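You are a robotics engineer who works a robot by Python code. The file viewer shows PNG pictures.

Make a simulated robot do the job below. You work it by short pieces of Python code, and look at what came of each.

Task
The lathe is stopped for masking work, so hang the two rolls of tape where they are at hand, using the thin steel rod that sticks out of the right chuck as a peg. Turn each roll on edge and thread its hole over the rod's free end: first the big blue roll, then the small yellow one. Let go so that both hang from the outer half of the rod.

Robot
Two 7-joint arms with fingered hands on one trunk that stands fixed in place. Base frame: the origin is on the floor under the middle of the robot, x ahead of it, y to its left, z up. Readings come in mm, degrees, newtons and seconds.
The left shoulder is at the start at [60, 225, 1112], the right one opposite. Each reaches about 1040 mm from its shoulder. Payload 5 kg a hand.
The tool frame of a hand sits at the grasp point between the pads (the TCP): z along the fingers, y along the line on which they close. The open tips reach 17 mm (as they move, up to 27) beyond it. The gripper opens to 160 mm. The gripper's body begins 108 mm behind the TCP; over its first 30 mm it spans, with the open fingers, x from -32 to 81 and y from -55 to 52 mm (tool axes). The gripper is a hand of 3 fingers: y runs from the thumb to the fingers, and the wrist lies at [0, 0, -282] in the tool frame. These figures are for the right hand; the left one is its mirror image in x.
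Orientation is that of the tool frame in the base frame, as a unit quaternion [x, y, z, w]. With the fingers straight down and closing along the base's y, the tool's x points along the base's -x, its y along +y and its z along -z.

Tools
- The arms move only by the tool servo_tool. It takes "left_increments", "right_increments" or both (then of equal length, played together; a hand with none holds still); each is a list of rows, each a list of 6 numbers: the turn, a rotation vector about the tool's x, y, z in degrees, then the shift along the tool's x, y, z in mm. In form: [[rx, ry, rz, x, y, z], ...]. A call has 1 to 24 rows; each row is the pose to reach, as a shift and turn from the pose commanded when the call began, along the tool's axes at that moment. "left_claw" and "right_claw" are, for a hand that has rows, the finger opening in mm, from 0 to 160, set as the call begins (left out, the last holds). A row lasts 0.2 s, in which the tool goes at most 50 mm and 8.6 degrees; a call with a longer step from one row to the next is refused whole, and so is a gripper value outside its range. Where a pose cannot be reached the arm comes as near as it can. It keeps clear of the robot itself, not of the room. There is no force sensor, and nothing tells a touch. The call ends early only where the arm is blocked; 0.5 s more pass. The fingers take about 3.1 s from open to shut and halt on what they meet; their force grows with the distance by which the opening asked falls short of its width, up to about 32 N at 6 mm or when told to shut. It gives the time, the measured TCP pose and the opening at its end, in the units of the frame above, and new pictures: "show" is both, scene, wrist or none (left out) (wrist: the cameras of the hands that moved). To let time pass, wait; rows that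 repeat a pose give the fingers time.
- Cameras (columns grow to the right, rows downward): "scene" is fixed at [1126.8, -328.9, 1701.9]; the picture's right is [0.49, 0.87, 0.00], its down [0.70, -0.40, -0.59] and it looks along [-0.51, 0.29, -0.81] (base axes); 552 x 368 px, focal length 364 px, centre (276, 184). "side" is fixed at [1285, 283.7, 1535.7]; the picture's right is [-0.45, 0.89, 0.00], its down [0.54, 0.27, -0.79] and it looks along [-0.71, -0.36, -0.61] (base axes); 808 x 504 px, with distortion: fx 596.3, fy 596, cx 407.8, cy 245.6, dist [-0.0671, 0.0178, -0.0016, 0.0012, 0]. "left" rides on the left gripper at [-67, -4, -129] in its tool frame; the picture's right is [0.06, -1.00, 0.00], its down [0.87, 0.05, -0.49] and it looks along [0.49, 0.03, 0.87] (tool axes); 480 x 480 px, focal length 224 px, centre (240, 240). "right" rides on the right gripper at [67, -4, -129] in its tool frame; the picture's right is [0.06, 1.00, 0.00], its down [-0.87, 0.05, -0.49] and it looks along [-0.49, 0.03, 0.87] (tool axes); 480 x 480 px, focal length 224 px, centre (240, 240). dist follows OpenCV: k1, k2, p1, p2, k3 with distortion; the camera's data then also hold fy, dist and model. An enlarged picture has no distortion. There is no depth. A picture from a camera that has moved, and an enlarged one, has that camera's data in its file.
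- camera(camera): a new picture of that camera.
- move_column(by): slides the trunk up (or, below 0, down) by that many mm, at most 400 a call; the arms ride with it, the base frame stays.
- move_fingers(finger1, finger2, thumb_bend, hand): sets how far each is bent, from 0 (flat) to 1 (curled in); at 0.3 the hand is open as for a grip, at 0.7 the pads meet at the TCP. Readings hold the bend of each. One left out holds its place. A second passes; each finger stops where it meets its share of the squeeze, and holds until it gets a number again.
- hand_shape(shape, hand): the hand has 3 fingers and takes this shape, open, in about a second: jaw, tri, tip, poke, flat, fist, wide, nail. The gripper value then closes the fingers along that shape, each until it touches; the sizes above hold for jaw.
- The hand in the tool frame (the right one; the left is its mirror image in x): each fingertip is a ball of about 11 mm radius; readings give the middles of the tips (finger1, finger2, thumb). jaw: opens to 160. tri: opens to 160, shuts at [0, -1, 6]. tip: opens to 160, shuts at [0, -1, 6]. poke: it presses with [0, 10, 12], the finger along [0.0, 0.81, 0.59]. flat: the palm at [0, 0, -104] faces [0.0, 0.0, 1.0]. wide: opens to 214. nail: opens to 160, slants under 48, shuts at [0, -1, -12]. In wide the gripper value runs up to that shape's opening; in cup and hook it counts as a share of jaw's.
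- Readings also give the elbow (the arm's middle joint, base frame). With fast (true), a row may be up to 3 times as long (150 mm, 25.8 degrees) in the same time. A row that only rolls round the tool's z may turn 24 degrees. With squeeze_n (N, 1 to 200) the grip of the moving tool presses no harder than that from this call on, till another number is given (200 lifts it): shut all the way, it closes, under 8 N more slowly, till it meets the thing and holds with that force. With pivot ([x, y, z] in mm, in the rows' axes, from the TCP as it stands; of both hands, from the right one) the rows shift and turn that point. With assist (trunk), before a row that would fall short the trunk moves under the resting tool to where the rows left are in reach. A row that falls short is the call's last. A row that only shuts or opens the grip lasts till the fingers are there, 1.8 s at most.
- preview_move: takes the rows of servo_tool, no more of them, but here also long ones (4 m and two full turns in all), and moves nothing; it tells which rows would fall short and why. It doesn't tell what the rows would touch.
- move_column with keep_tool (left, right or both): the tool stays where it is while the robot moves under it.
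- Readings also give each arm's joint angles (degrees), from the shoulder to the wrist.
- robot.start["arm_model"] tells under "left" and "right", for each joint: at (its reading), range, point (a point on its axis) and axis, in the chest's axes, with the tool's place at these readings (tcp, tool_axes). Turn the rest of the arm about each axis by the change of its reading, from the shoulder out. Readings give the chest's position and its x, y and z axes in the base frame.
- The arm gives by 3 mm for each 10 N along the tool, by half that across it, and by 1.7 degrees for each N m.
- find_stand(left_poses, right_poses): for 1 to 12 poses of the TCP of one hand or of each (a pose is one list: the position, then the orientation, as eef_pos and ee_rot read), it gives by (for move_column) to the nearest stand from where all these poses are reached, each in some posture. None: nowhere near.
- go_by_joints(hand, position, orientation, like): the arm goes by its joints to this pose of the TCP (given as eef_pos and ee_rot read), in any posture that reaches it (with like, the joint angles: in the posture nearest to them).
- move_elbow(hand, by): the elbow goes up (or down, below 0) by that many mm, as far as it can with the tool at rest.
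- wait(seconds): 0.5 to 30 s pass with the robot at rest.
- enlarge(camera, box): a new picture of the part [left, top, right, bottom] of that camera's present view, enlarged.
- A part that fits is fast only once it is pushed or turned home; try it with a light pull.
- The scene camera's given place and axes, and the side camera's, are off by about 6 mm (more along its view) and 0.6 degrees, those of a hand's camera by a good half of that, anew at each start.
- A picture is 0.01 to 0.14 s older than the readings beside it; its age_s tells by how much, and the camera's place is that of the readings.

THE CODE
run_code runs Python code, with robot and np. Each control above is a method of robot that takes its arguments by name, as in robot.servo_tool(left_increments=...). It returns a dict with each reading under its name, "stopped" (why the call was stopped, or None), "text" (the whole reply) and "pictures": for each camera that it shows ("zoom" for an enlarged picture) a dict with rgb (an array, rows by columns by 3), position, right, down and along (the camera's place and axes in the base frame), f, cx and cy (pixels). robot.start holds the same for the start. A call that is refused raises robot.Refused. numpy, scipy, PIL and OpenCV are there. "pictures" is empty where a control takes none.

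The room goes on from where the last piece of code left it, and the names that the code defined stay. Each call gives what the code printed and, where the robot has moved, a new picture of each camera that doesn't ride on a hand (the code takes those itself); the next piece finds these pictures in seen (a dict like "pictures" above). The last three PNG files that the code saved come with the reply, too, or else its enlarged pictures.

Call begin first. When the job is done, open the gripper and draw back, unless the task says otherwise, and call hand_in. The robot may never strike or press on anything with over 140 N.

Request:
begin()

```text
The code runs in /workdir/runs/start0.
t: 0.0
left_eef_pos: [580.2, 200.3, 1227.0]
left_ee_rot: [0.0, 1.0, 0.0, 0.0]
left_gripper_width: 159.9
left_shape: jaw
left_bend: [0.3, 0.3, 0.3]
left_fingertips: [[-14.8, 91.5, 5.9], [15.1, 90.7, 6.5], [0.7, -91.4, 5.3]]
left_joint angles: [-14.8, 22.3, 3.3, 72.8, -56.4, 111.3, 72.4]
left_elbow: [241.7, 299.1, 1464.5]
right_eef_pos: [609.0, -294.1, 1209.8]
right_ee_rot: [0.0, 1.0, 0.0, 0.0]
right_gripper_width: 159.9
right_shape: jaw
right_bend: [0.3, 0.3, 0.3]
right_fingertips: [[14.7, 89.7, 7.5], [-14.5, 89.9, 7.2], [0.2, -92.3, 5.2]]
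right_joint angles: [-6.2, 23.6, 0.9, 68.3, -56.0, 110.4, -118.4]
right_elbow: [257.3, -323.9, 1451.1]
trunk travel left (down, up): [-500.0, 90.0]
chest position: [0.1, 0.3, 1111.6]
chest axes: [[1.0, 0.0, -0.0001], [0.0, 1.0, 0.0], [0.0001, 0.0, 1.0]]
at 0 s; pictures: scene, side
```

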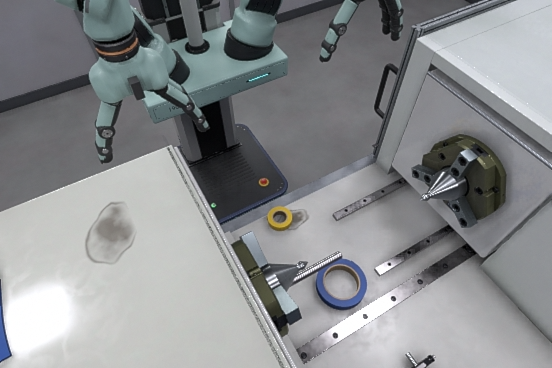

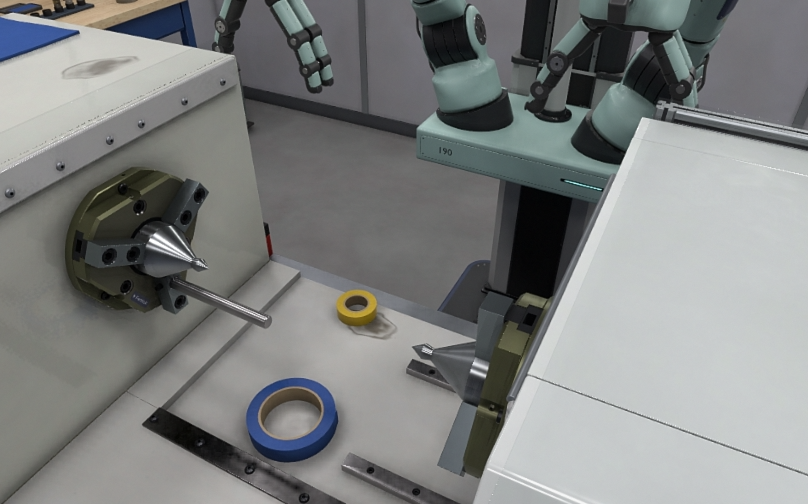

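```python
print(robot.start.keys())
print(robot.start['text'] if 'text' in robot.start else '')
for k,v in robot.start['pictures'].items():
    print(k,{a:b for a,b in v.items() if a!='rgb'})
print(robot.start['arm_model'])
from PIL import Image
def save(p,name,s=1):
    im=Image.fromarray(p['rgb'] if isinstance(p,dict) else p)
    if s!=1: im=im.resize((int(im.width*s),int(im.height*s)),Image.LANCZOS)
    im.save(name)
r=robot.camera(camera='left'); save(r['pictures']['left'],'l.png',1.5); PL0=r['pictures']['left']
r=robot.camera(camera='right'); save(r['pictures']['right'],'r.png',1.5); PR0=r['pictures']['right']
print({a:b for a,b in PL0.items() if a!='rgb'})
print({a:b for a,b in PR0.items() if a!='rgb'})
```

```text
dict_keys(['stopped', 'text', 't', 'left_eef_pos', 'left_ee_rot', 'left_gripper_width', 'left_shape', 'left_bend', 'left_fingertips', 'left_joint angles', 'left_elbow', 'right_eef_pos', 'right_ee_rot', 'right_gripper_width', 'right_shape', 'right_bend', 'right_fingertips', 'right_joint angles', 'right_elbow', 'trunk travel left (down, up)', 'chest position', 'chest axes', 'pictures', 'arm_model'])
t: 0.0
left_eef_pos: [580.2, 200.3, 1227.0]
left_ee_rot: [0.0, 1.0, 0.0, 0.0]
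left_gripper_width: 159.9
left_shape: jaw
left_bend: [0.3, 0.3, 0.3]
left_fingertips: [[-14.8, 91.5, 5.9], [15.1, 90.7, 6.5], [0.7, -91.4, 5.3]]
left_joint angles: [-14.8, 22.3, 3.3, 72.8, -56.4, 111.3, 72.4]
left_elbow: [241.7, 299.1, 1464.5]
right_eef_pos: [609.0, -294.1, 1209.8]
right_ee_rot: [0.0, 1.0, 0.0, 0.0]
right_gripper_width: 159.9
right_shape: jaw
right_bend: [0.3, 0.3, 0.3]
right_fingertips: [[14.7, 89.7, 7.5], [-14.5, 89.9, 7.2], [0.2, -92.3, 5.2]]
right_joint angles: [-6.2, 23.6, 0.9, 68.3, -56.0, 110.4, -118.4]
right_elbow: [257.3, -323.9, 1451.1]
trunk travel left (down, up): [-500.0, 90.0]
chest position: [0.1, 0.3, 1111.6]
chest axes: [[1.0, 0.0, -0.0001], [0.0, 1.0, 0.0], [0.0001, 0.0, 1.0]]
scene {'position': array([1126.8, -328.9, 1701.9]), 'right': array([0.4936, 0.8697, 0.    ]), 'down': array([ 0.7023, -0.3986, -0.5899]), 'along': array([-0.513 ,  0.2912, -0.8075]), 'f': 364.5, 'cx': 276.0, 'cy': 184.0, 'age_s': 0.09}
right {'position': array([ 540.7, -296.3, 1337.1]), 'right': array([-0.0613,  0.9982,  0.0013]), 'down': array([0.8695, 0.0527, 0.4912]), 'along': array([ 0.4902,  0.0313, -0.871 ]), 'f': 224.0, 'cx': 240.0, 'cy': 240.0, 'age_s': 0.094}
left {'position': array([ 646.3,  196. , 1358.1]), 'right': array([-0.0614, -0.9982,  0.001 ]), 'down': array([-0.8694,  0.0539,  0.4912]), 'along': array([-0.4903,  0.0294, -0.8711]), 'f': 224.0, 'cx': 240.0, 'cy': 240.0, 'age_s': 0.084}
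side {'position': array([1285. ,  283.7, 1535.7]), 'right': array([-0.4518,  0.8921,  0.    ]), 'down': array([ 0.5428,  0.2749, -0.7936]), 'along': array([-0.7079, -0.3585, -0.6085]), 'f': 596.3, 'cx': 407.8, 'cy': 245.6, 'fy': 596.0, 'dist': array([-0.0671,  0.0178, -0.0016,  0.0012,  0.    ]), 'model': 'radial', 'age_s': 0.08}
{'left': {'at': [-14.83, 22.27, 3.27, 72.77, -56.45, 111.35, 72.36], 'range': [[-129.0, 129.0], [-84.0, 118.0], [-147.0, 147.0], [2.0, 147.0], [-164.0, 164.0], [-164.0, 164.0], [-172.0, 172.0]], 'point': [[59.9, 166.3, -160.3], [59.9, 224.8, 0.1], [104.0, 252.1, 108.8], [241.2, 300.0, 352.7], [351.9, 277.0, 391.8], [579.6, 200.5, 397.4], [579.6, 200.4, 327.4]], 'axis': [[-0.0001, 0.3429, 0.9394], [0.2559, 0.9081, -0.3315], [-0.3663, -0.2262, -0.9026], [0.3066, 0.8865, -0.3466], [-0.9476, 0.3186, -0.0234], [-0.2625, 0.8258, 0.4991], [-0.0002, 0.0012, 1.0]], 'slides': [False, False, False, False, False, False, False], 'tcp': [579.6, 200.1, 115.7], 'tool_axes': [[-1.0, 0.0, -0.0002], [0.0, 1.0, -0.0012], [0.0002, -0.0012, -1.0]]}, 'right': {'at': [-6.24, 23.63, 0.89, 68.28, -55.98, 110.37, -118.43], 'range': [[-129.0, 129.0], [-84.0, 118.0], [-147.0, 147.0], [2.0, 147.0], [-164.0, 164.0], [-164.0, 164.0], [-172.0, 172.0]], 'point': [[59.9, -166.3, -160.3], [59.9, -224.8, 0.1], [107.9, -257.7, 105.6], [255.3, -325.0, 338.7], [368.8, -324.1, 376.4], [607.1, -293.6, 379.0], [607.1, -293.6, 309.0]], 'axis': [[0.0001, 0.3429, -0.9394], [-0.1087, 0.9338, 0.3409], [0.3984, -0.2732, 0.8756], [-0.1228, 0.9301, 0.3461], [0.9919, 0.1269, 0.011], [0.4124, 0.7615, -0.5001], [0.0001, 0.0, -1.0]], 'slides': [False, False, False, False, False, False, False], 'tcp': [607.1, -293.6, 97.3], 'tool_axes': [[-1.0, 0.0001, -0.0001], [0.0001, 1.0, 0.0], [0.0001, 0.0, -1.0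]]}}
{'position': array([ 646.3,  196. , 1358.1]), 'right': array([-0.0614, -0.9982,  0.001 ]), 'down': array([-0.8694,  0.0539,  0.4912]), 'along': array([-0.4903,  0.0294, -0.8711]), 'f': 224.0, 'cx': 240.0, 'cy': 240.0, 'age_s': 0.084}
{'position': array([ 540.7, -296.3, 1337.1]), 'right': array([-0.0613,  0.9982,  0.0013]), 'down': array([0.8695, 0.0527, 0.4912]), 'along': array([ 0.4902,  0.0313, -0.871 ]), 'f': 224.0, 'cx': 240.0, 'cy': 240.0, 'age_s': 0.094}
at 0 s; pictures: l.png, r.png
```

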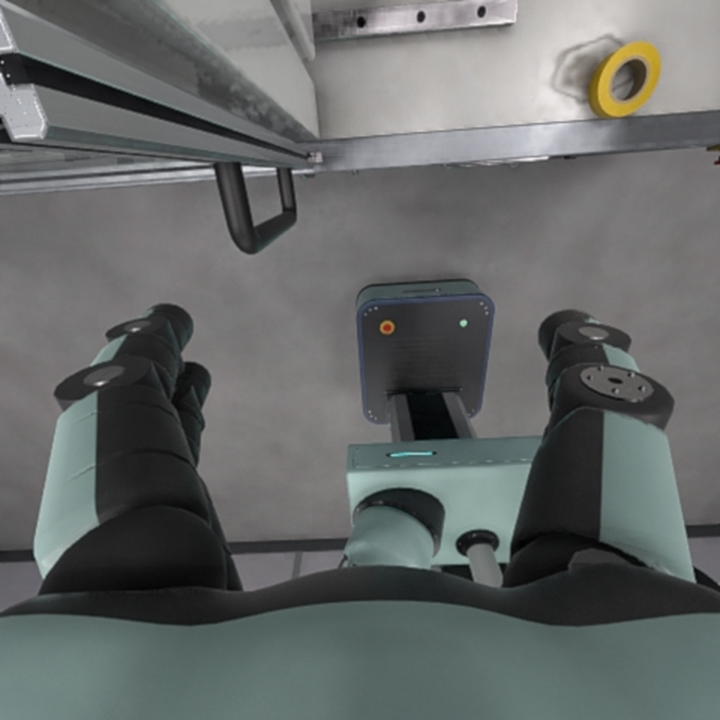

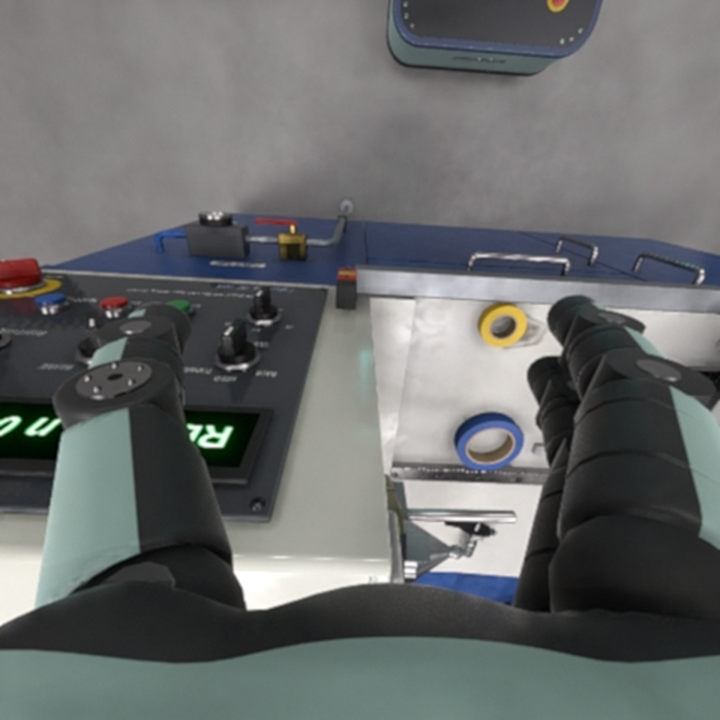

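```python
Z={}
for nm,cam,box in [('side_rod','side',[110,200,310,350]),('scene_rod','scene',[250,220,380,320]),('right_rod','right',[240,280,380,400])]:
    r=robot.enlarge(camera=cam,box=box); Z[nm]=r['pictures']['zoom']; save(Z[nm],nm+'.png')
    print(nm,Z[nm]['rgb'].shape,{a:b for a,b in Z[nm].items() if a!='rgb'})
```

```text
side_rod (507, 808, 3) {'position': array([1285. ,  283.7, 1535.7]), 'right': array([-0.4518,  0.8921,  0.    ]), 'down': array([ 0.5428,  0.2749, -0.7936]), 'along': array([-0.7079, -0.3585, -0.6085]), 'f': 1974.1, 'cx': 1069.5, 'cy': 152.9, 'age_s': 0.08}
scene_rod (368, 552, 3) {'position': array([1126.8, -328.9, 1701.9]), 'right': array([0.4936, 0.8697, 0.    ]), 'down': array([ 0.7023, -0.3986, -0.5899]), 'along': array([-0.513 ,  0.2912, -0.8075]), 'f': 1341.5, 'cx': 132.5, 'cy': -132.5, 'age_s': 0.09}
right_rod (480, 480, 3) {'position': array([ 540.7, -296.3, 1337.1]), 'right': array([-0.0613,  0.9982,  0.0013]), 'down': array([0.8695, 0.0527, 0.4912]), 'along': array([ 0.4902,  0.0313, -0.871 ]), 'f': 768.1, 'cx': 0.0, 'cy': -102.9, 'age_s': 0.094}
at 0 s; pictures: side_rod.png, scene_rod.png, right_rod.png
```

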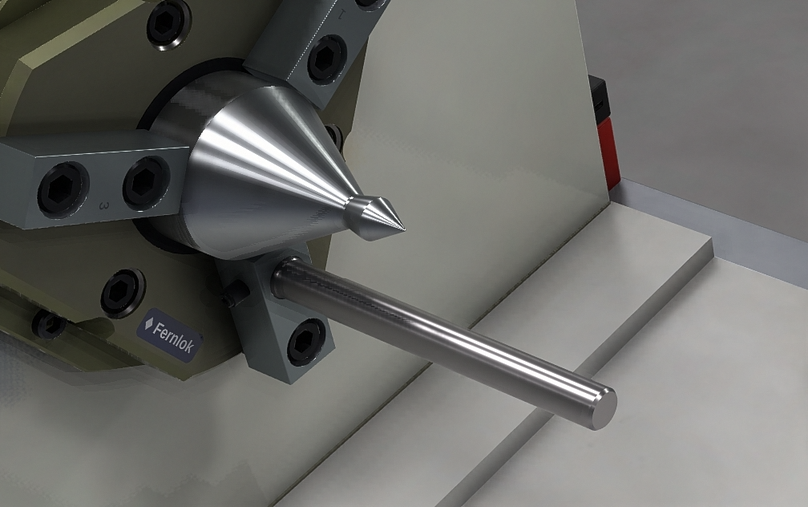

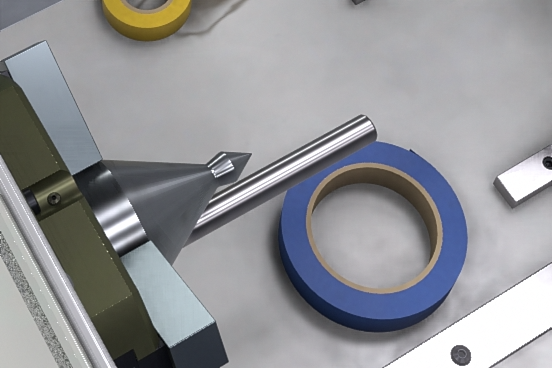

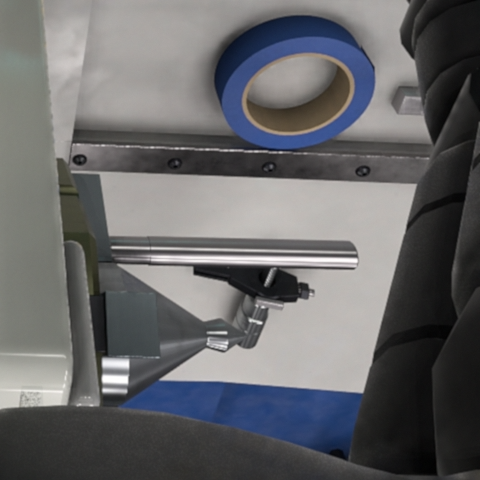

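```python
def ray(p,u,v):
    x=(u-p['cx'])/p['f']; y=(v-p['cy'])/p.get('fy',p['f'])
    if 'dist' in p and p['dist'] is not None:
        import cv2
        K=np.array([[p['f'],0,p['cx']],[0,p['fy'],p['cy']],[0,0,1]])
        x,y=cv2.undistortPoints(np.array([[[u,v]]],float),K,np.array(p['dist']))[0,0]
    d=np.array(p['along'])+x*np.array(p['right'])+y*np.array(p['down'])
    return np.array(p['position'],float),d/np.linalg.norm(d)
def tri(*obs):
    A=np.zeros((3,3));b=np.zeros(3);rs=[ray(*o) for o in obs]
    for o,d in rs:
        M=np.eye(3)-np.outer(d,d);A+=M;b+=M@o
    X=np.linalg.solve(A,b)
    return X.round(1),[round(float(np.linalg.norm(np.cross(X-o,d))),1) for o,d in rs]
def onz(p,u,v,z):
    o,d=ray(p,u,v);return o+d*(z-o[2])/d[2]
def proj(p,X):
    v=np.array(X,float)-p['position']
    x=v@p['right']/(v@p['along']);y=v@p['down']/(v@p['along'])
    if 'dist' in p:
        k1,k2,p1,p2,k3=p['dist'];r2=x*x+y*y;g=1+k1*r2+k2*r2*r2+k3*r2**3
        x,y=x*g+2*p1*x*y+p2*(r2+2*x*x),y*g+p1*(r2+2*y*y)+2*p2*x*y
    return np.array([p['cx']+p['f']*x,p['cy']+p.get('fy',p['f'])*y])
print('rod end',tri((Z['side_rod'],604,409),(Z['scene_rod'],369,127),(Z['right_rod'],356,255)))
print('rod end',tri((Z['side_rod'],604,409),(Z['scene_rod'],369,127)))
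print('cone tip',tri((Z['side_rod'],405,230),(Z['scene_rod'],252,153)))
for nm,cam,box in [('side_blue','side',[230,365,360,475]),('side_yel','side',[310,270,410,340]),('scene_yel','scene',[240,190,330,250])]:
    r=robot.enlarge(camera=cam,box=box); Z[nm]=r['pictures']['zoom']; save(Z[nm],nm+'.png')
    print(nm,Z[nm]['rgb'].shape,{a:b for a,b in Z[nm].items() if a in ('f','cx','cy')})
```

```text
rod end (array([ 924.2,  -71.8, 1056. ]), [4.9, 0.7, 4.3])
rod end (array([ 926.6,  -73.6, 1058.9]), [2.2, 2.2])
cone tip (array([ 925.6, -149.3, 1108.6]), [2.0, 2.0])
side_blue (507, 808, 3) {'f': 2652.9, 'cx': 913.5, 'cy': -533.9}
side_yel (507, 808, 3) {'f': 4285.5, 'cx': 749.1, 'cy': -175.8}
scene_yel (368, 552, 3) {'f': 2235.9, 'cx': 220.8, 'cy': -36.8}
at 0 s; pictures: side_blue.png, side_yel.png, scene_yel.png
```

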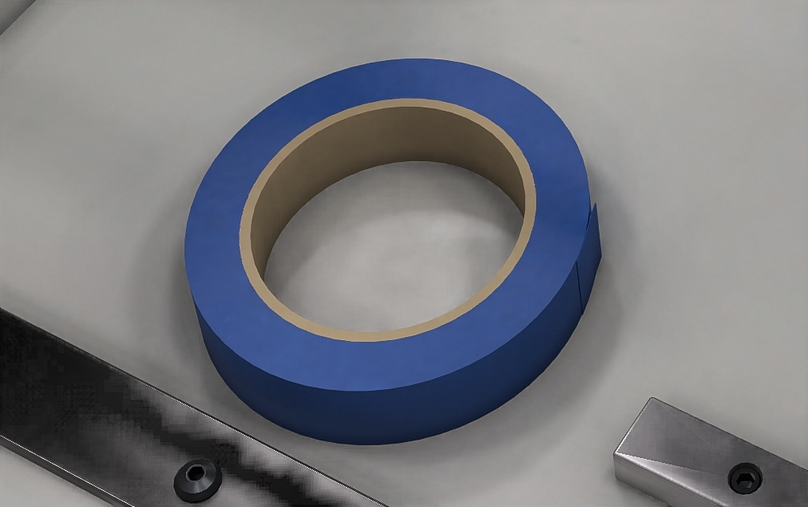

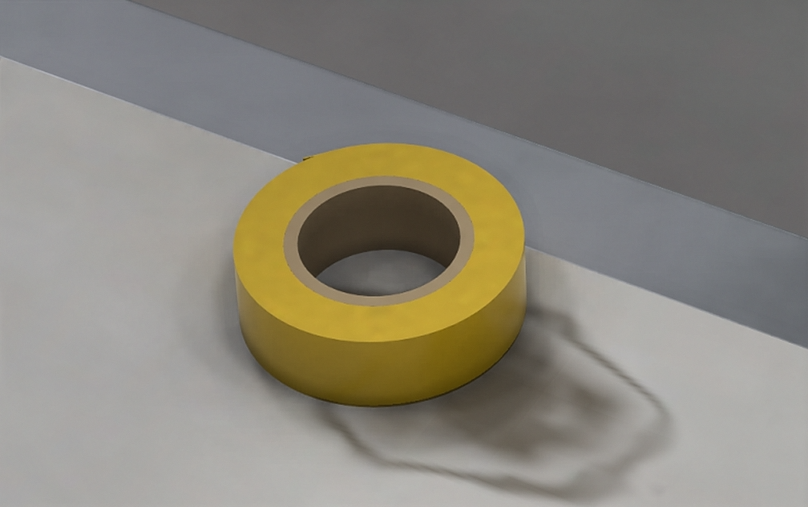

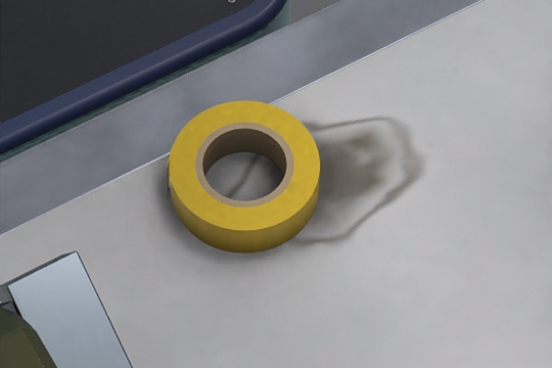

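```python
S=robot.start['pictures']
print('blue top c',tri((Z['side_blue'],388,219),(Z['scene_rod'],374,228),(Z['right_rod'],299,93)))
print('blue top c',tri((Z['side_blue'],388,219),(Z['scene_rod'],374,228)))
print('yel top c',tri((Z['side_yel'],379,240),(Z['scene_yel'],244.5,165)))
print('yel top c',tri((Z['side_yel'],379,240),(Z['scene_yel'],244.5,165),(PL0,628/1.5,80/1.5),(PR0,504/1.5,325/1.5)))
def circ(p,pts,z):
    P=np.array([onz(p,u,v,z)[:2] for u,v in pts])
    A=np.c_[2*P,np.ones(len(P))];s=np.linalg.lstsq(A,(P**2).sum(1),rcond=None)[0]
    R=np.sqrt(s[2]+s[0]**2+s[1]**2)
    return s[:2].round(1),round(2*R,1),(np.linalg.norm(P-s[:2],axis=1)-R).round(1)
for z in (880,890,900):
    print(z,circ(Z['side_blue'],[(184,254),(412,58),(591,200),(365,391),(230,137),(540,310)],z),circ(Z['side_blue'],[(251,240),(408,106),(525,198),(372,333)],z))
    print(z,circ(Z['scene_rod'],[(280,222),(467,232),(375,318),(390,142)],z))
    print(z,circ(Z['side_yel'],[(234,250),(388,143),(524,236),(372,342)],z),circ(Z['side_yel'],[(298,243),(382,185),(460,238),(377,296)],z))
    print(z,circ(Z['scene_yel'],[(169,168),(245,100),(320,164),(245,231)],z))
```

```text
blue top c (array([935.4, -52.6, 913.9]), [5.6, 1.6, 4.4])
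blue top c (array([938.7, -54. , 919.2]), [2.7, 2.7])
yel top c (array([722.1, -87.7, 912.9]), [2.5, 2.5])
yel top c (array([715.5, -87.8, 907.8]), [5.6, 3.2, 4.4, 2.8])
880 (array([918.3, -76.9]), np.float64(118.8), array([-0.2, -0.5,  0.5,  0.1,  0.4, -0.4])) (array([918.5, -76.5]), np.float64(80.6), array([-0.1,  0.1, -0.1,  0.1]))
880 (array([924.5, -38.3]), np.float64(118.2), array([-0., -0.,  0.,  0.]))
880 (array([ 695.5, -107.4]), np.float64(64.7), array([-0.1,  0. , -0.1,  0.1])) (array([ 695.5, -107.4]), np.float64(36.1), array([-0.,  0., -0.,  0.]))
880 (array([702.1, -76.2]), np.float64(64.8), array([-0.1,  0.1, -0.1,  0.1]))
890 (array([923.9, -71.4]), np.float64(117.0), array([-0.1, -0.4,  0.5,  0.1,  0.4, -0.4])) (array([924.1, -71. ]), np.float64(79.4), array([-0.1,  0.1, -0.1,  0.1]))
890 (array([927. , -41.8]), np.float64(116.8), array([-0., -0.,  0.,  0.]))
890 (array([ 704.5, -101.4]), np.float64(63.7), array([-0. ,  0. , -0.1,  0.1])) (array([ 704.5, -101.5]), np.float64(35.6), array([-0.,  0., -0.,  0.]))
890 (array([707.3, -79.3]), np.float64(64.0), array([-0.1,  0.1, -0.1,  0.1]))
900 (array([929.5, -65.9]), np.float64(115.2), array([-0.1, -0.4,  0.5,  0.1,  0.4, -0.4])) (array([929.7, -65.5]), np.float64(78.1), array([-0.1,  0.1, -0.1,  0.1]))
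900 (array([929.4, -45.3]), np.float64(115.4), array([-0., -0.,  0.,  0.]))
900 (array([713.5, -95.4]), np.float64(62.7), array([-0. ,  0. , -0. ,  0.1])) (array([713.5, -95.5]), np.float64(35.0), array([-0.,  0., -0.,  0.]))
900 (array([712.4, -82.3]), np.float64(63.2), array([-0.1,  0.1, -0.1,  0.1]))
at 0 s; pictures: none, as the robot has not moved
```

```python
print('left cone',tri((S['side'],413,349),(S['scene'],422,197)))
print('right housing front top corner',tri((S['side'],236,55),(S['scene'],172,146)))
print('left door top corner',tri((S['side'],641,118),(S['scene'],416,37)))
print('step corner',tri((S['side'],300,272),(PR0,417/1.5,299/1.5)))
print('rail1 end',tri((S['side'],408,366),(S['scene'],335,215)))
print('rail2 end',tri((S['side'],346,462),(S['scene'],378,269)))
# rod base
o,d=ray(Z['side_rod'],287,277); 
for x in (926.6,): print('rod base on x plane',o+d*(x-o[0])/d[0])
o,d=ray(Z['side_rod'],604,409); print('rod end on x plane',o+d*(926.6-o[0])/d[0], 'dist',(926.6-o[0])/d[0])
for nm,cam,box in [('scene_hand','scene',[60,10,240,180]),('side_hand','side',[500,0,720,140]),('side_bed','side',[200,230,520,504])]:
    r=robot.enlarge(camera=cam,box=box); Z[nm]=r['pictures']['zoom']; save(Z[nm],nm+'.png')
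```

```text
left cone (array([ 926.2,  112.2, 1111.3]), [6.4, 6.4])
right housing front top corner (array([ 690.2, -277.7, 1255.8]), [1.4, 1.4])
left door top corner (array([ 683.6,  246.4, 1279.3]), [5.2, 5.2])
step corner (array([ 689.6, -213.1,  901.5]), [4.5, 4.5])
rail1 end (array([787.2,  36.9, 905.7]), [6.9, 6.9])
rail2 end (array([955.7,  39.5, 906.9]), [6.7, 6.7])
rod base on x plane [ 926.6        -219.70027688 1058.70248517]
rod end on x plane [ 926.6         -76.21960931 1055.45380659] dist 699.0200937339174
at 0 s; pictures: scene_hand.png, side_hand.png, side_bed.png
```

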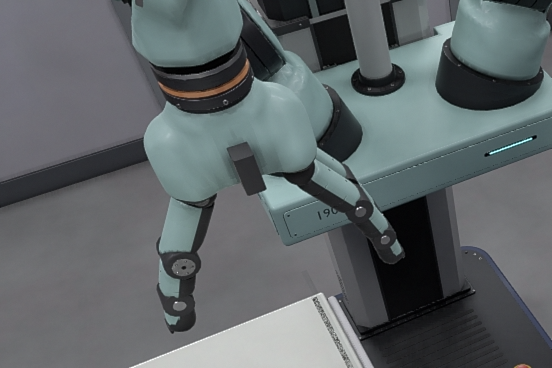

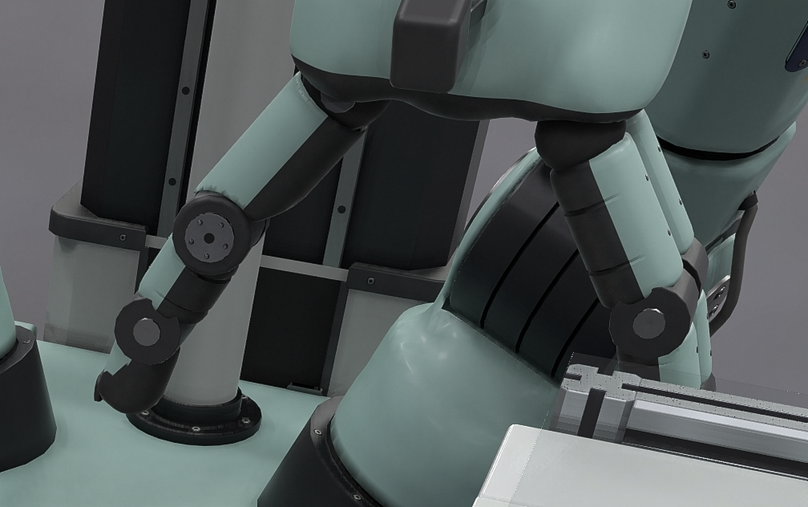

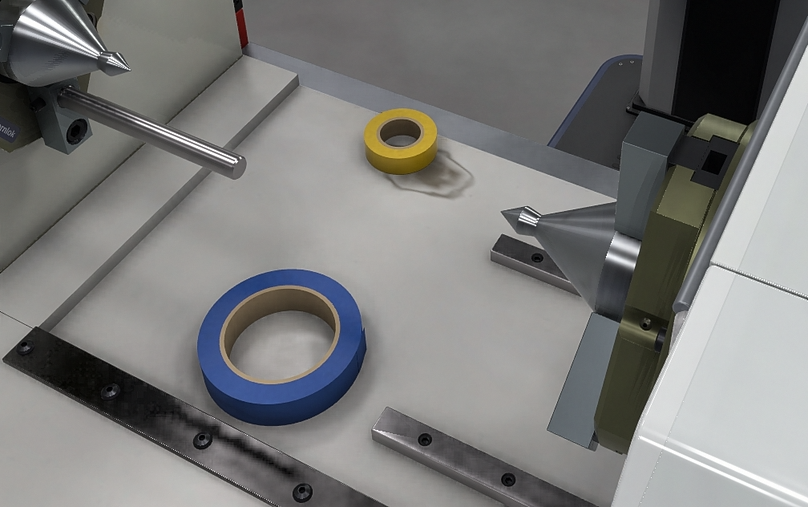

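```python
from scipy.spatial.transform import Rotation as Rot
Z0=[0,0,0,0,0,0]
for sh in ('tip','tri','jaw'):
    r=robot.hand_shape(shape=sh,hand='left')
    print(sh,r['left_gripper_width'],r['left_bend'],r['left_fingertips'])
    for w in (113,62):
        r=robot.servo_tool(left_increments=[Z0]*3,left_claw=w)
        print('  ',w,r['left_gripper_width'],r['left_bend'],r['left_fingertips'],r['t'])
    if sh!='tri':
        z=robot.enlarge(camera='side',box=[500,0,720,140]); save(z['pictures']['zoom'],'h_%s.png'%sh)
print(r['text'])
```

```text
tip 159.9 [0.3, 0.3, 0.3] [[-14.8, 91.5, 5.9], [15.1, 90.7, 6.5], [0.7, -91.4, 5.3]]
   113 111.8 [0.42, 0.42, 0.43] [[-14.5, 65.8, 6.6], [15.2, 66.2, 8.3], [0.2, -67.8, 4.4]] 2.9
   62 62.1 [0.54, 0.54, 0.54] [[-14.3, 41.9, 5.6], [14.9, 42.4, 6.2], [0.3, -43.3, 5.1]] 4.8
tri 158.0 [0.32, 0.32, 0.32] [[-15.3, 86.4, 6.8], [15.2, 87.1, 6.8], [0.8, -88.9, 6.8]]
   113 109.4 [0.42, 0.42, 0.43] [[-15.2, 67.4, 6.9], [15.2, 67.0, 6.6], [-0.5, -68.7, 4.9]] 7.8
   62 62.3 [0.55, 0.55, 0.54] [[-15.4, 41.4, 6.1], [15.3, 40.8, 5.7], [0.2, -43.2, 3.9]] 9.8
jaw 159.5 [0.31, 0.31, 0.32] [[-15.7, 87.7, 7.3], [15.4, 87.5, 6.6], [-0.4, -89.9, 5.5]]
   113 110.9 [0.42, 0.42, 0.43] [[-15.8, 66.8, 7.1], [14.8, 66.3, 7.8], [0.1, -67.3, 4.9]] 12.8
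   62 60.8 [0.55, 0.55, 0.54] [[-15.7, 40.8, 6.1], [14.7, 41.1, 6.3], [-0.4, -42.8, 5.1]] 14.8
t: 14.8
left_eef_pos: [580.3, 200.3, 1227.0]
left_ee_rot: [0.0, 1.0, 0.0, 0.0]
left_gripper_width: 60.8
left_shape: jaw
left_bend: [0.55, 0.55, 0.54]
left_fingertips: [[-15.7, 40.8, 6.1], [14.7, 41.1, 6.3], [-0.4, -42.8, 5.1]]
left_joint angles: [-14.8, 22.3, 3.3, 72.8, -56.4, 111.3, 72.4]
left_elbow: [241.7, 299.1, 1464.5]
right_eef_pos: [609.0, -294.1, 1209.8]
right_ee_rot: [0.0, 1.0, 0.0, 0.0]
right_gripper_width: 159.9
right_shape: jaw
right_bend: [0.3, 0.3, 0.3]
right_fingertips: [[14.7, 89.7, 7.5], [-14.5, 89.9, 7.2], [0.2, -92.3, 5.2]]
right_joint angles: [-6.2, 23.6, 0.9, 68.3, -56.0, 110.4, -118.4]
right_elbow: [257.3, -323.9, 1451.1]
left joints allow a turn about the tool's z of: [250.0, -100.0]
trunk travel left (down, up): [-500.0, 90.0]
chest position: [0.1, 0.3, 1111.6]
chest axes: [[1.0, 0.0, -0.0001], [0.0, 1.0, 0.0], [0.0001, 0.0, 1.0]]
at 15 s; pictures: scene, side, h_tip.png, h_jaw.png
```

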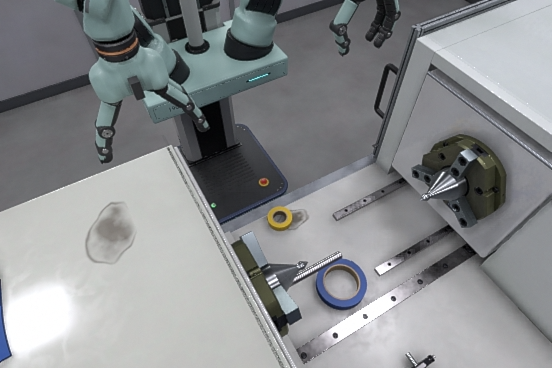

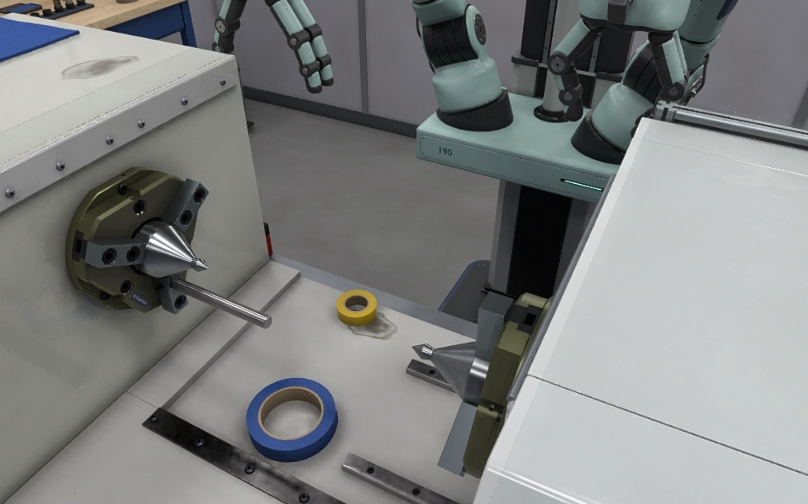

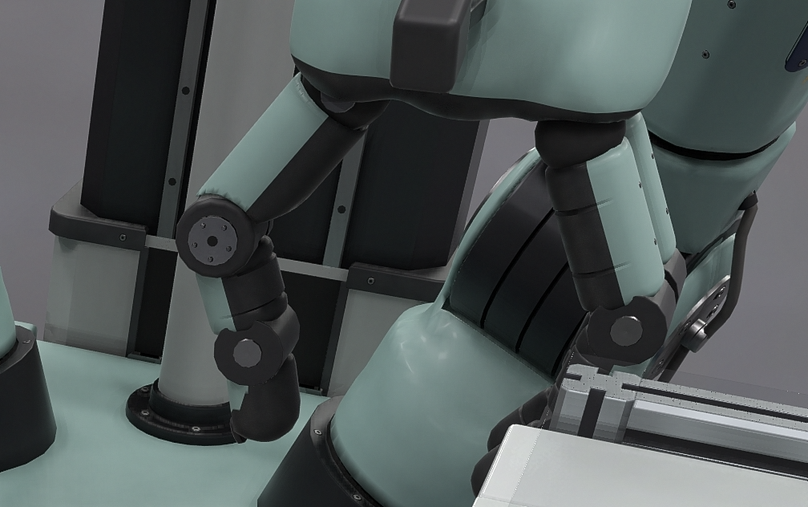

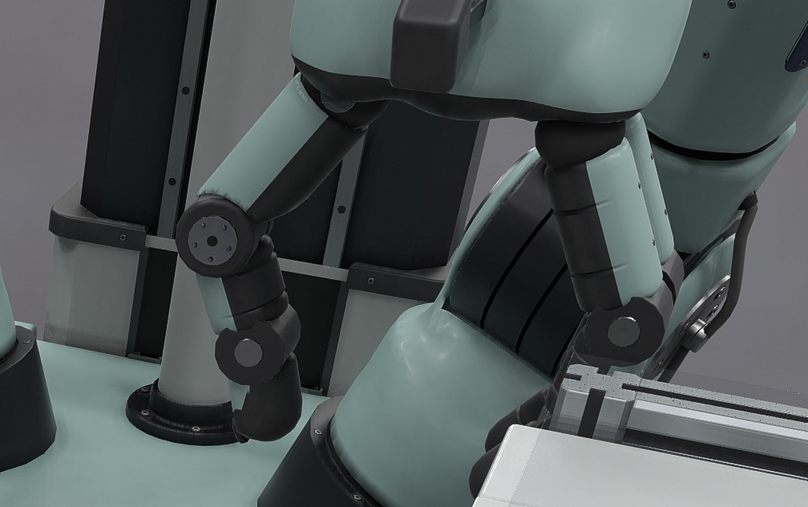

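```python
print('handle top',tri((PL0,247/1.5,243/1.5),(S['scene'],388,68)))
print('handle bot',tri((PL0,290/1.5,217/1.5),(S['scene'],377,108)))
print('door bottom',tri((PL0,316/1.5,157/1.5),(S['scene'],375,156)))
for u,v in [(376,163),(483,262),(470,243),(405,180)]: print('scene on bed',onz(S['scene'],u,v,891).round())
print('left jaw near outer',tri((Z['side_bed'],623,142),(S['scene'],414,168)))
def pose(r,h): return np.array(r[h+'_eef_pos'],float),Rot.from_quat(r[h+'_ee_rot'])
LAST=[r]
def rows_to(p0,R0,p1,R1,step=25,astep=5,minrows=1):
    dv=(R0.inv()*R1).as_rotvec(degrees=True); dp=R0.inv().apply(p1-p0)
    n=int(max(minrows,np.ceil(np.linalg.norm(dv)/astep),np.ceil(np.linalg.norm(dp)/step)))
    return [list(np.r_[dv*(i/n),dp*(i/n)].round(3)) for i in range(1,n+1)]
def rep(r,h='left'):
    p,R=pose(r,h);M=R.as_matrix()
    print(h,'p',p,'z',M[:,2].round(3),'y',M[:,1].round(3),'w',r[h+'_gripper_width'],'q',r[h+'_joint angles'],'elb',r[h+'_elbow'],'wrist',(p-282*M[:,2]).round(),'chest z',r['chest position'][2],'stop',r['stopped'],'t',r['t'])
def mv(p1,R1=None,h='left',step=25,astep=5,claw=None,quiet=False,**kw):
    p1=np.array(p1,float)
    for it in range(6):
        p0,R0=pose(LAST[0],h)
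        if R1 is None: R1=R0
        rows=rows_to(p0,R0,p1,R1,step,astep)
        a={h+'_increments':[[float(x) for x in row] for row in rows[:24]]}
        if claw is not None and it==0: a[h+'_claw']=claw
        r=robot.servo_tool(**a,**kw); LAST[0]=r
        if r['stopped'] or len(rows)<=24: break
    if not quiet or r['stopped']: rep(r,h)
    return r
def Rtool(a,yaw=0,roll=0):
    # fingers down, tilted forward by a, rolled about the horizontal forward axis, yawed about base z
    return Rot.from_euler('z',yaw,degrees=True)*Rot.from_euler('x',roll,degrees=True)*Rot.from_euler('y',-a,degrees=True)*Rot.from_quat([0,1,0,0])
def Rhang(a,pitch=0):
    return Rot.from_euler('y',pitch,degrees=True)*Rot.from_euler('x',-90,degrees=True)*Rtool(a)
print(Rtool(45).as_matrix().round(2)); print(Rhang(45).as_matrix().round(2))
def prev(wps,h='left'):
    p0,R0=pose(LAST[0],h)
    rows=[[float(x) for x in np.r_[(R0.inv()*R).as_rotvec(degrees=True),R0.inv().apply(np.array(p)-p0)]] for p,R in wps]
    return robot.preview_move(**{h+'_increments':rows})['text']
print(prev([((580,30,1200),Rtool(0)),((760,0,1080),Rtool(45,-18)),((880,-35,960),Rtool(45,-18)),((936,-53,910),Rtool(45,-18)),((820,-53,940),Rtool(45,-18)),((820,-53,1040),Rhang(45)),((925,-45,1040),Rhang(42)),((925,-125,1040),Rhang(42))]))
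```

```text
handle top (array([ 617.5,  262.9, 1164.2]), [3.3, 3.3])
handle bot (array([ 618.1,  262.5, 1040. ]), [4.8, 4.8])
door bottom (array([668.2, 250.8, 902.7]), [7.1, 7.1])
scene on bed [689. 251. 891.]
scene on bed [1055.  279.  891.]
scene on bed [1004.  290.  891.]
scene on bed [777. 282. 891.]
left jaw near outer (array([ 859.1,  149.2, 1116.7]), [0.5, 0.5])
[[-0.71  0.    0.71]
 [ 0.    1.    0.  ]
 [-0.71  0.   -0.71]]
[[-0.71  0.    0.71]
 [-0.71  0.   -0.71]
 [-0.   -1.   -0.  ]]
every row is in reach
left fingertips at the last pose, as now bent (base frame): [[940.0, -121.0, 1000.0], [918.0, -141.0, 1000.0], [928.0, -129.0, 1084.0]]
at 15 s; pictures: scene, side
```

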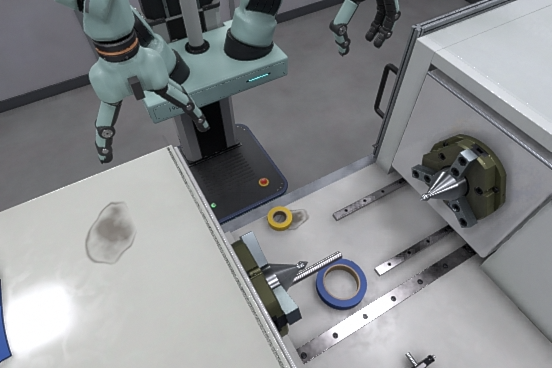

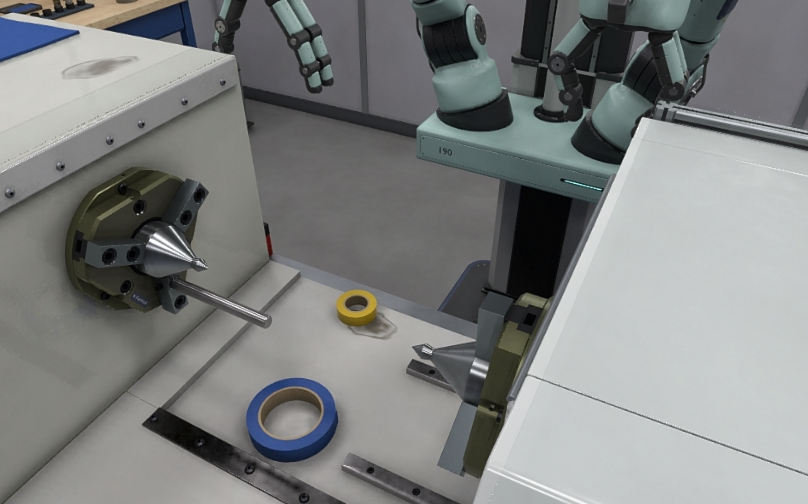

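```python
mv((580,20,1200),Rtool(10),step=35)
mv((740,-10,1080),Rtool(40,-12),step=30,claw=150)
def snap(h='left',name=None,s=1.6):
    r=robot.camera(camera=h); p=r['pictures'][h]; save(p,(name or h)+'.png',s); return p
V1=snap()
```

```text
left p [ 579.3   20.5 1200.2] z [ 0.171  0.004 -0.985] y [0.002 1.    0.004] w 61.6 q [-28.9, 27.5, 7.7, 79.5, -54.2, 93.5, 102.5] elb [250.4, 236.1, 1466.7] wrist [ 531.   19. 1478.] chest z 1111.6 stop None t 16.5
left p [ 740.8  -12.4 1081.3] z [ 0.63  -0.138 -0.764] y [ 0.209  0.978 -0.004] w 149.4 q [-24.8, 35.8, 2.2, 94.4, -67.4, 33.8, 136.2] elb [300.6, 222.2, 1436.9] wrist [ 563.   26. 1297.] chest z 1111.3 stop None t 18.4
at 18 s; pictures: scene, side, left.png
```

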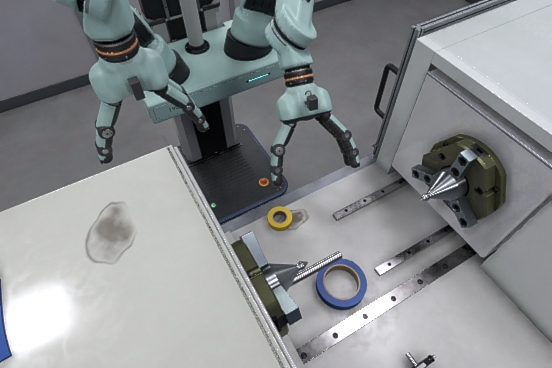

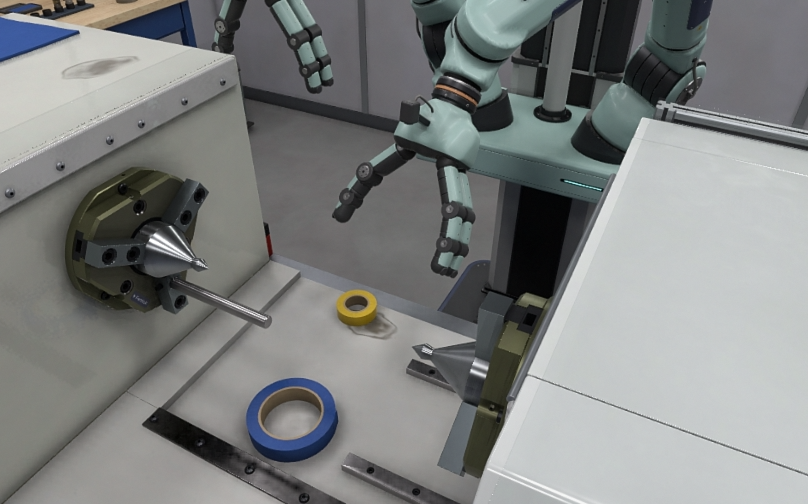

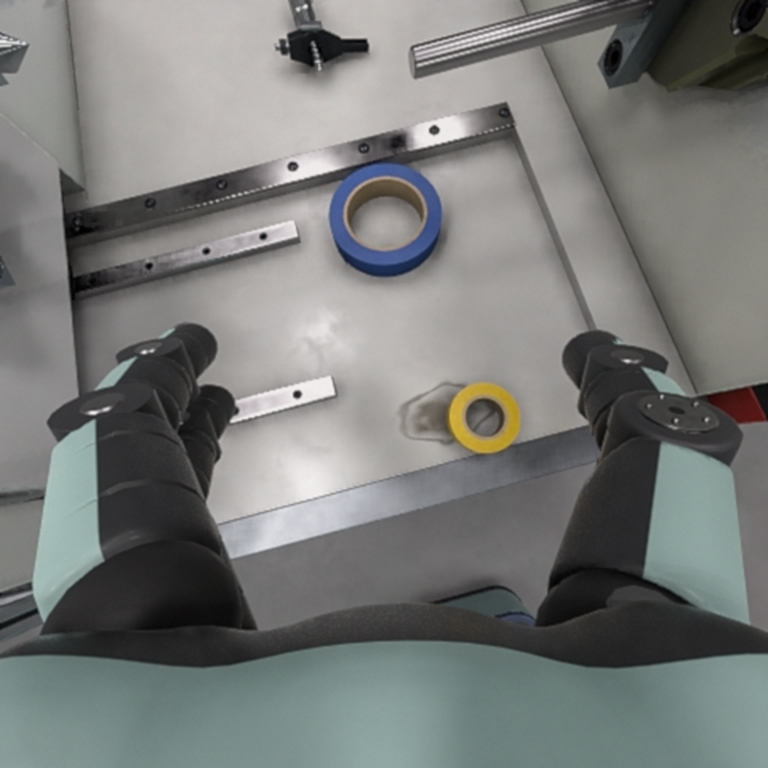

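```python
def zoom(cam,box,name=None):
    r=robot.enlarge(camera=cam,box=[int(b) for b in box]); p=r['pictures']['zoom']
    if name: save(p,name+'.png')
    return p
def zoom_at(cam,X,half,name=None):
    p=robot.camera(camera=cam)['pictures'][cam]; u,v=proj(p,X); H,W=p['rgb'].shape[:2]
    hw=half*W/H
    l=int(np.clip(u-hw,0,W-2*hw)); t=int(np.clip(v-half,0,H-2*half))
    return zoom(cam,[l,t,l+2*hw,t+2*half],name)
VIEWS=[]
def grab(targets,halfs):
    d={'pose':pose(LAST[0],'left'),'full':robot.camera(camera='left')['pictures']['left']}
    for k,X in targets.items():
        u,v=proj(d['full'],X)
        if 10<u<470 and 10<v<380: d[k]=zoom_at('left',X,halfs[k])
    VIEWS.append(d); return d
T={'blue':(936,-53,912),'yel':(718,-88,908),'rod':(925,-72,1057)}
HF={'blue':55,'yel':42,'rod':45}
d=grab(T,HF)
mv((770,-110,1030),Rtool(45,10),step=30)
d=grab(T,HF); save(d['full'],'v2.png',1.6)
mv((790,30,1030),Rtool(50,-35),step=30)
d=grab(T,HF); save(d['full'],'v3.png',1.6)
print([list(v.keys()) for v in VIEWS])
ims=[np.hstack([v[k]['rgb'] if k in v else np.zeros((480,480,3),np.uint8) for k in ('blue','yel','rod')]) for v in VIEWS]
save(np.vstack(ims),'all.png')
```

```text
left p [ 769.6 -110.5 1030.9] z [ 0.699  0.124 -0.704] y [-0.178  0.984 -0.003] w 150.0 q [-67.4, 72.6, -60.8, 76.0, 5.3, 33.6, 121.2] elb [239.2, -65.5, 1324.3] wrist [ 572. -146. 1229.] chest z 1111.8 stop None t 22.2
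left p [ 790.4   31.  1030.2] z [ 0.626 -0.439 -0.644] y [0.575 0.818 0.   ] w 150.0 q [-2.0, 39.5, 11.6, 95.3, -18.6, 6.3, 70.5] elb [343.5, 307.8, 1387.8] wrist [ 614.  155. 1212.] chest z 1111.9 stop None t 24.8
[['pose', 'full', 'blue', 'yel', 'rod'], ['pose', 'full', 'blue', 'yel', 'rod'], ['pose', 'full', 'blue', 'yel', 'rod']]
at 25 s; pictures: scene, side, v2.png, v3.png, all.png
```

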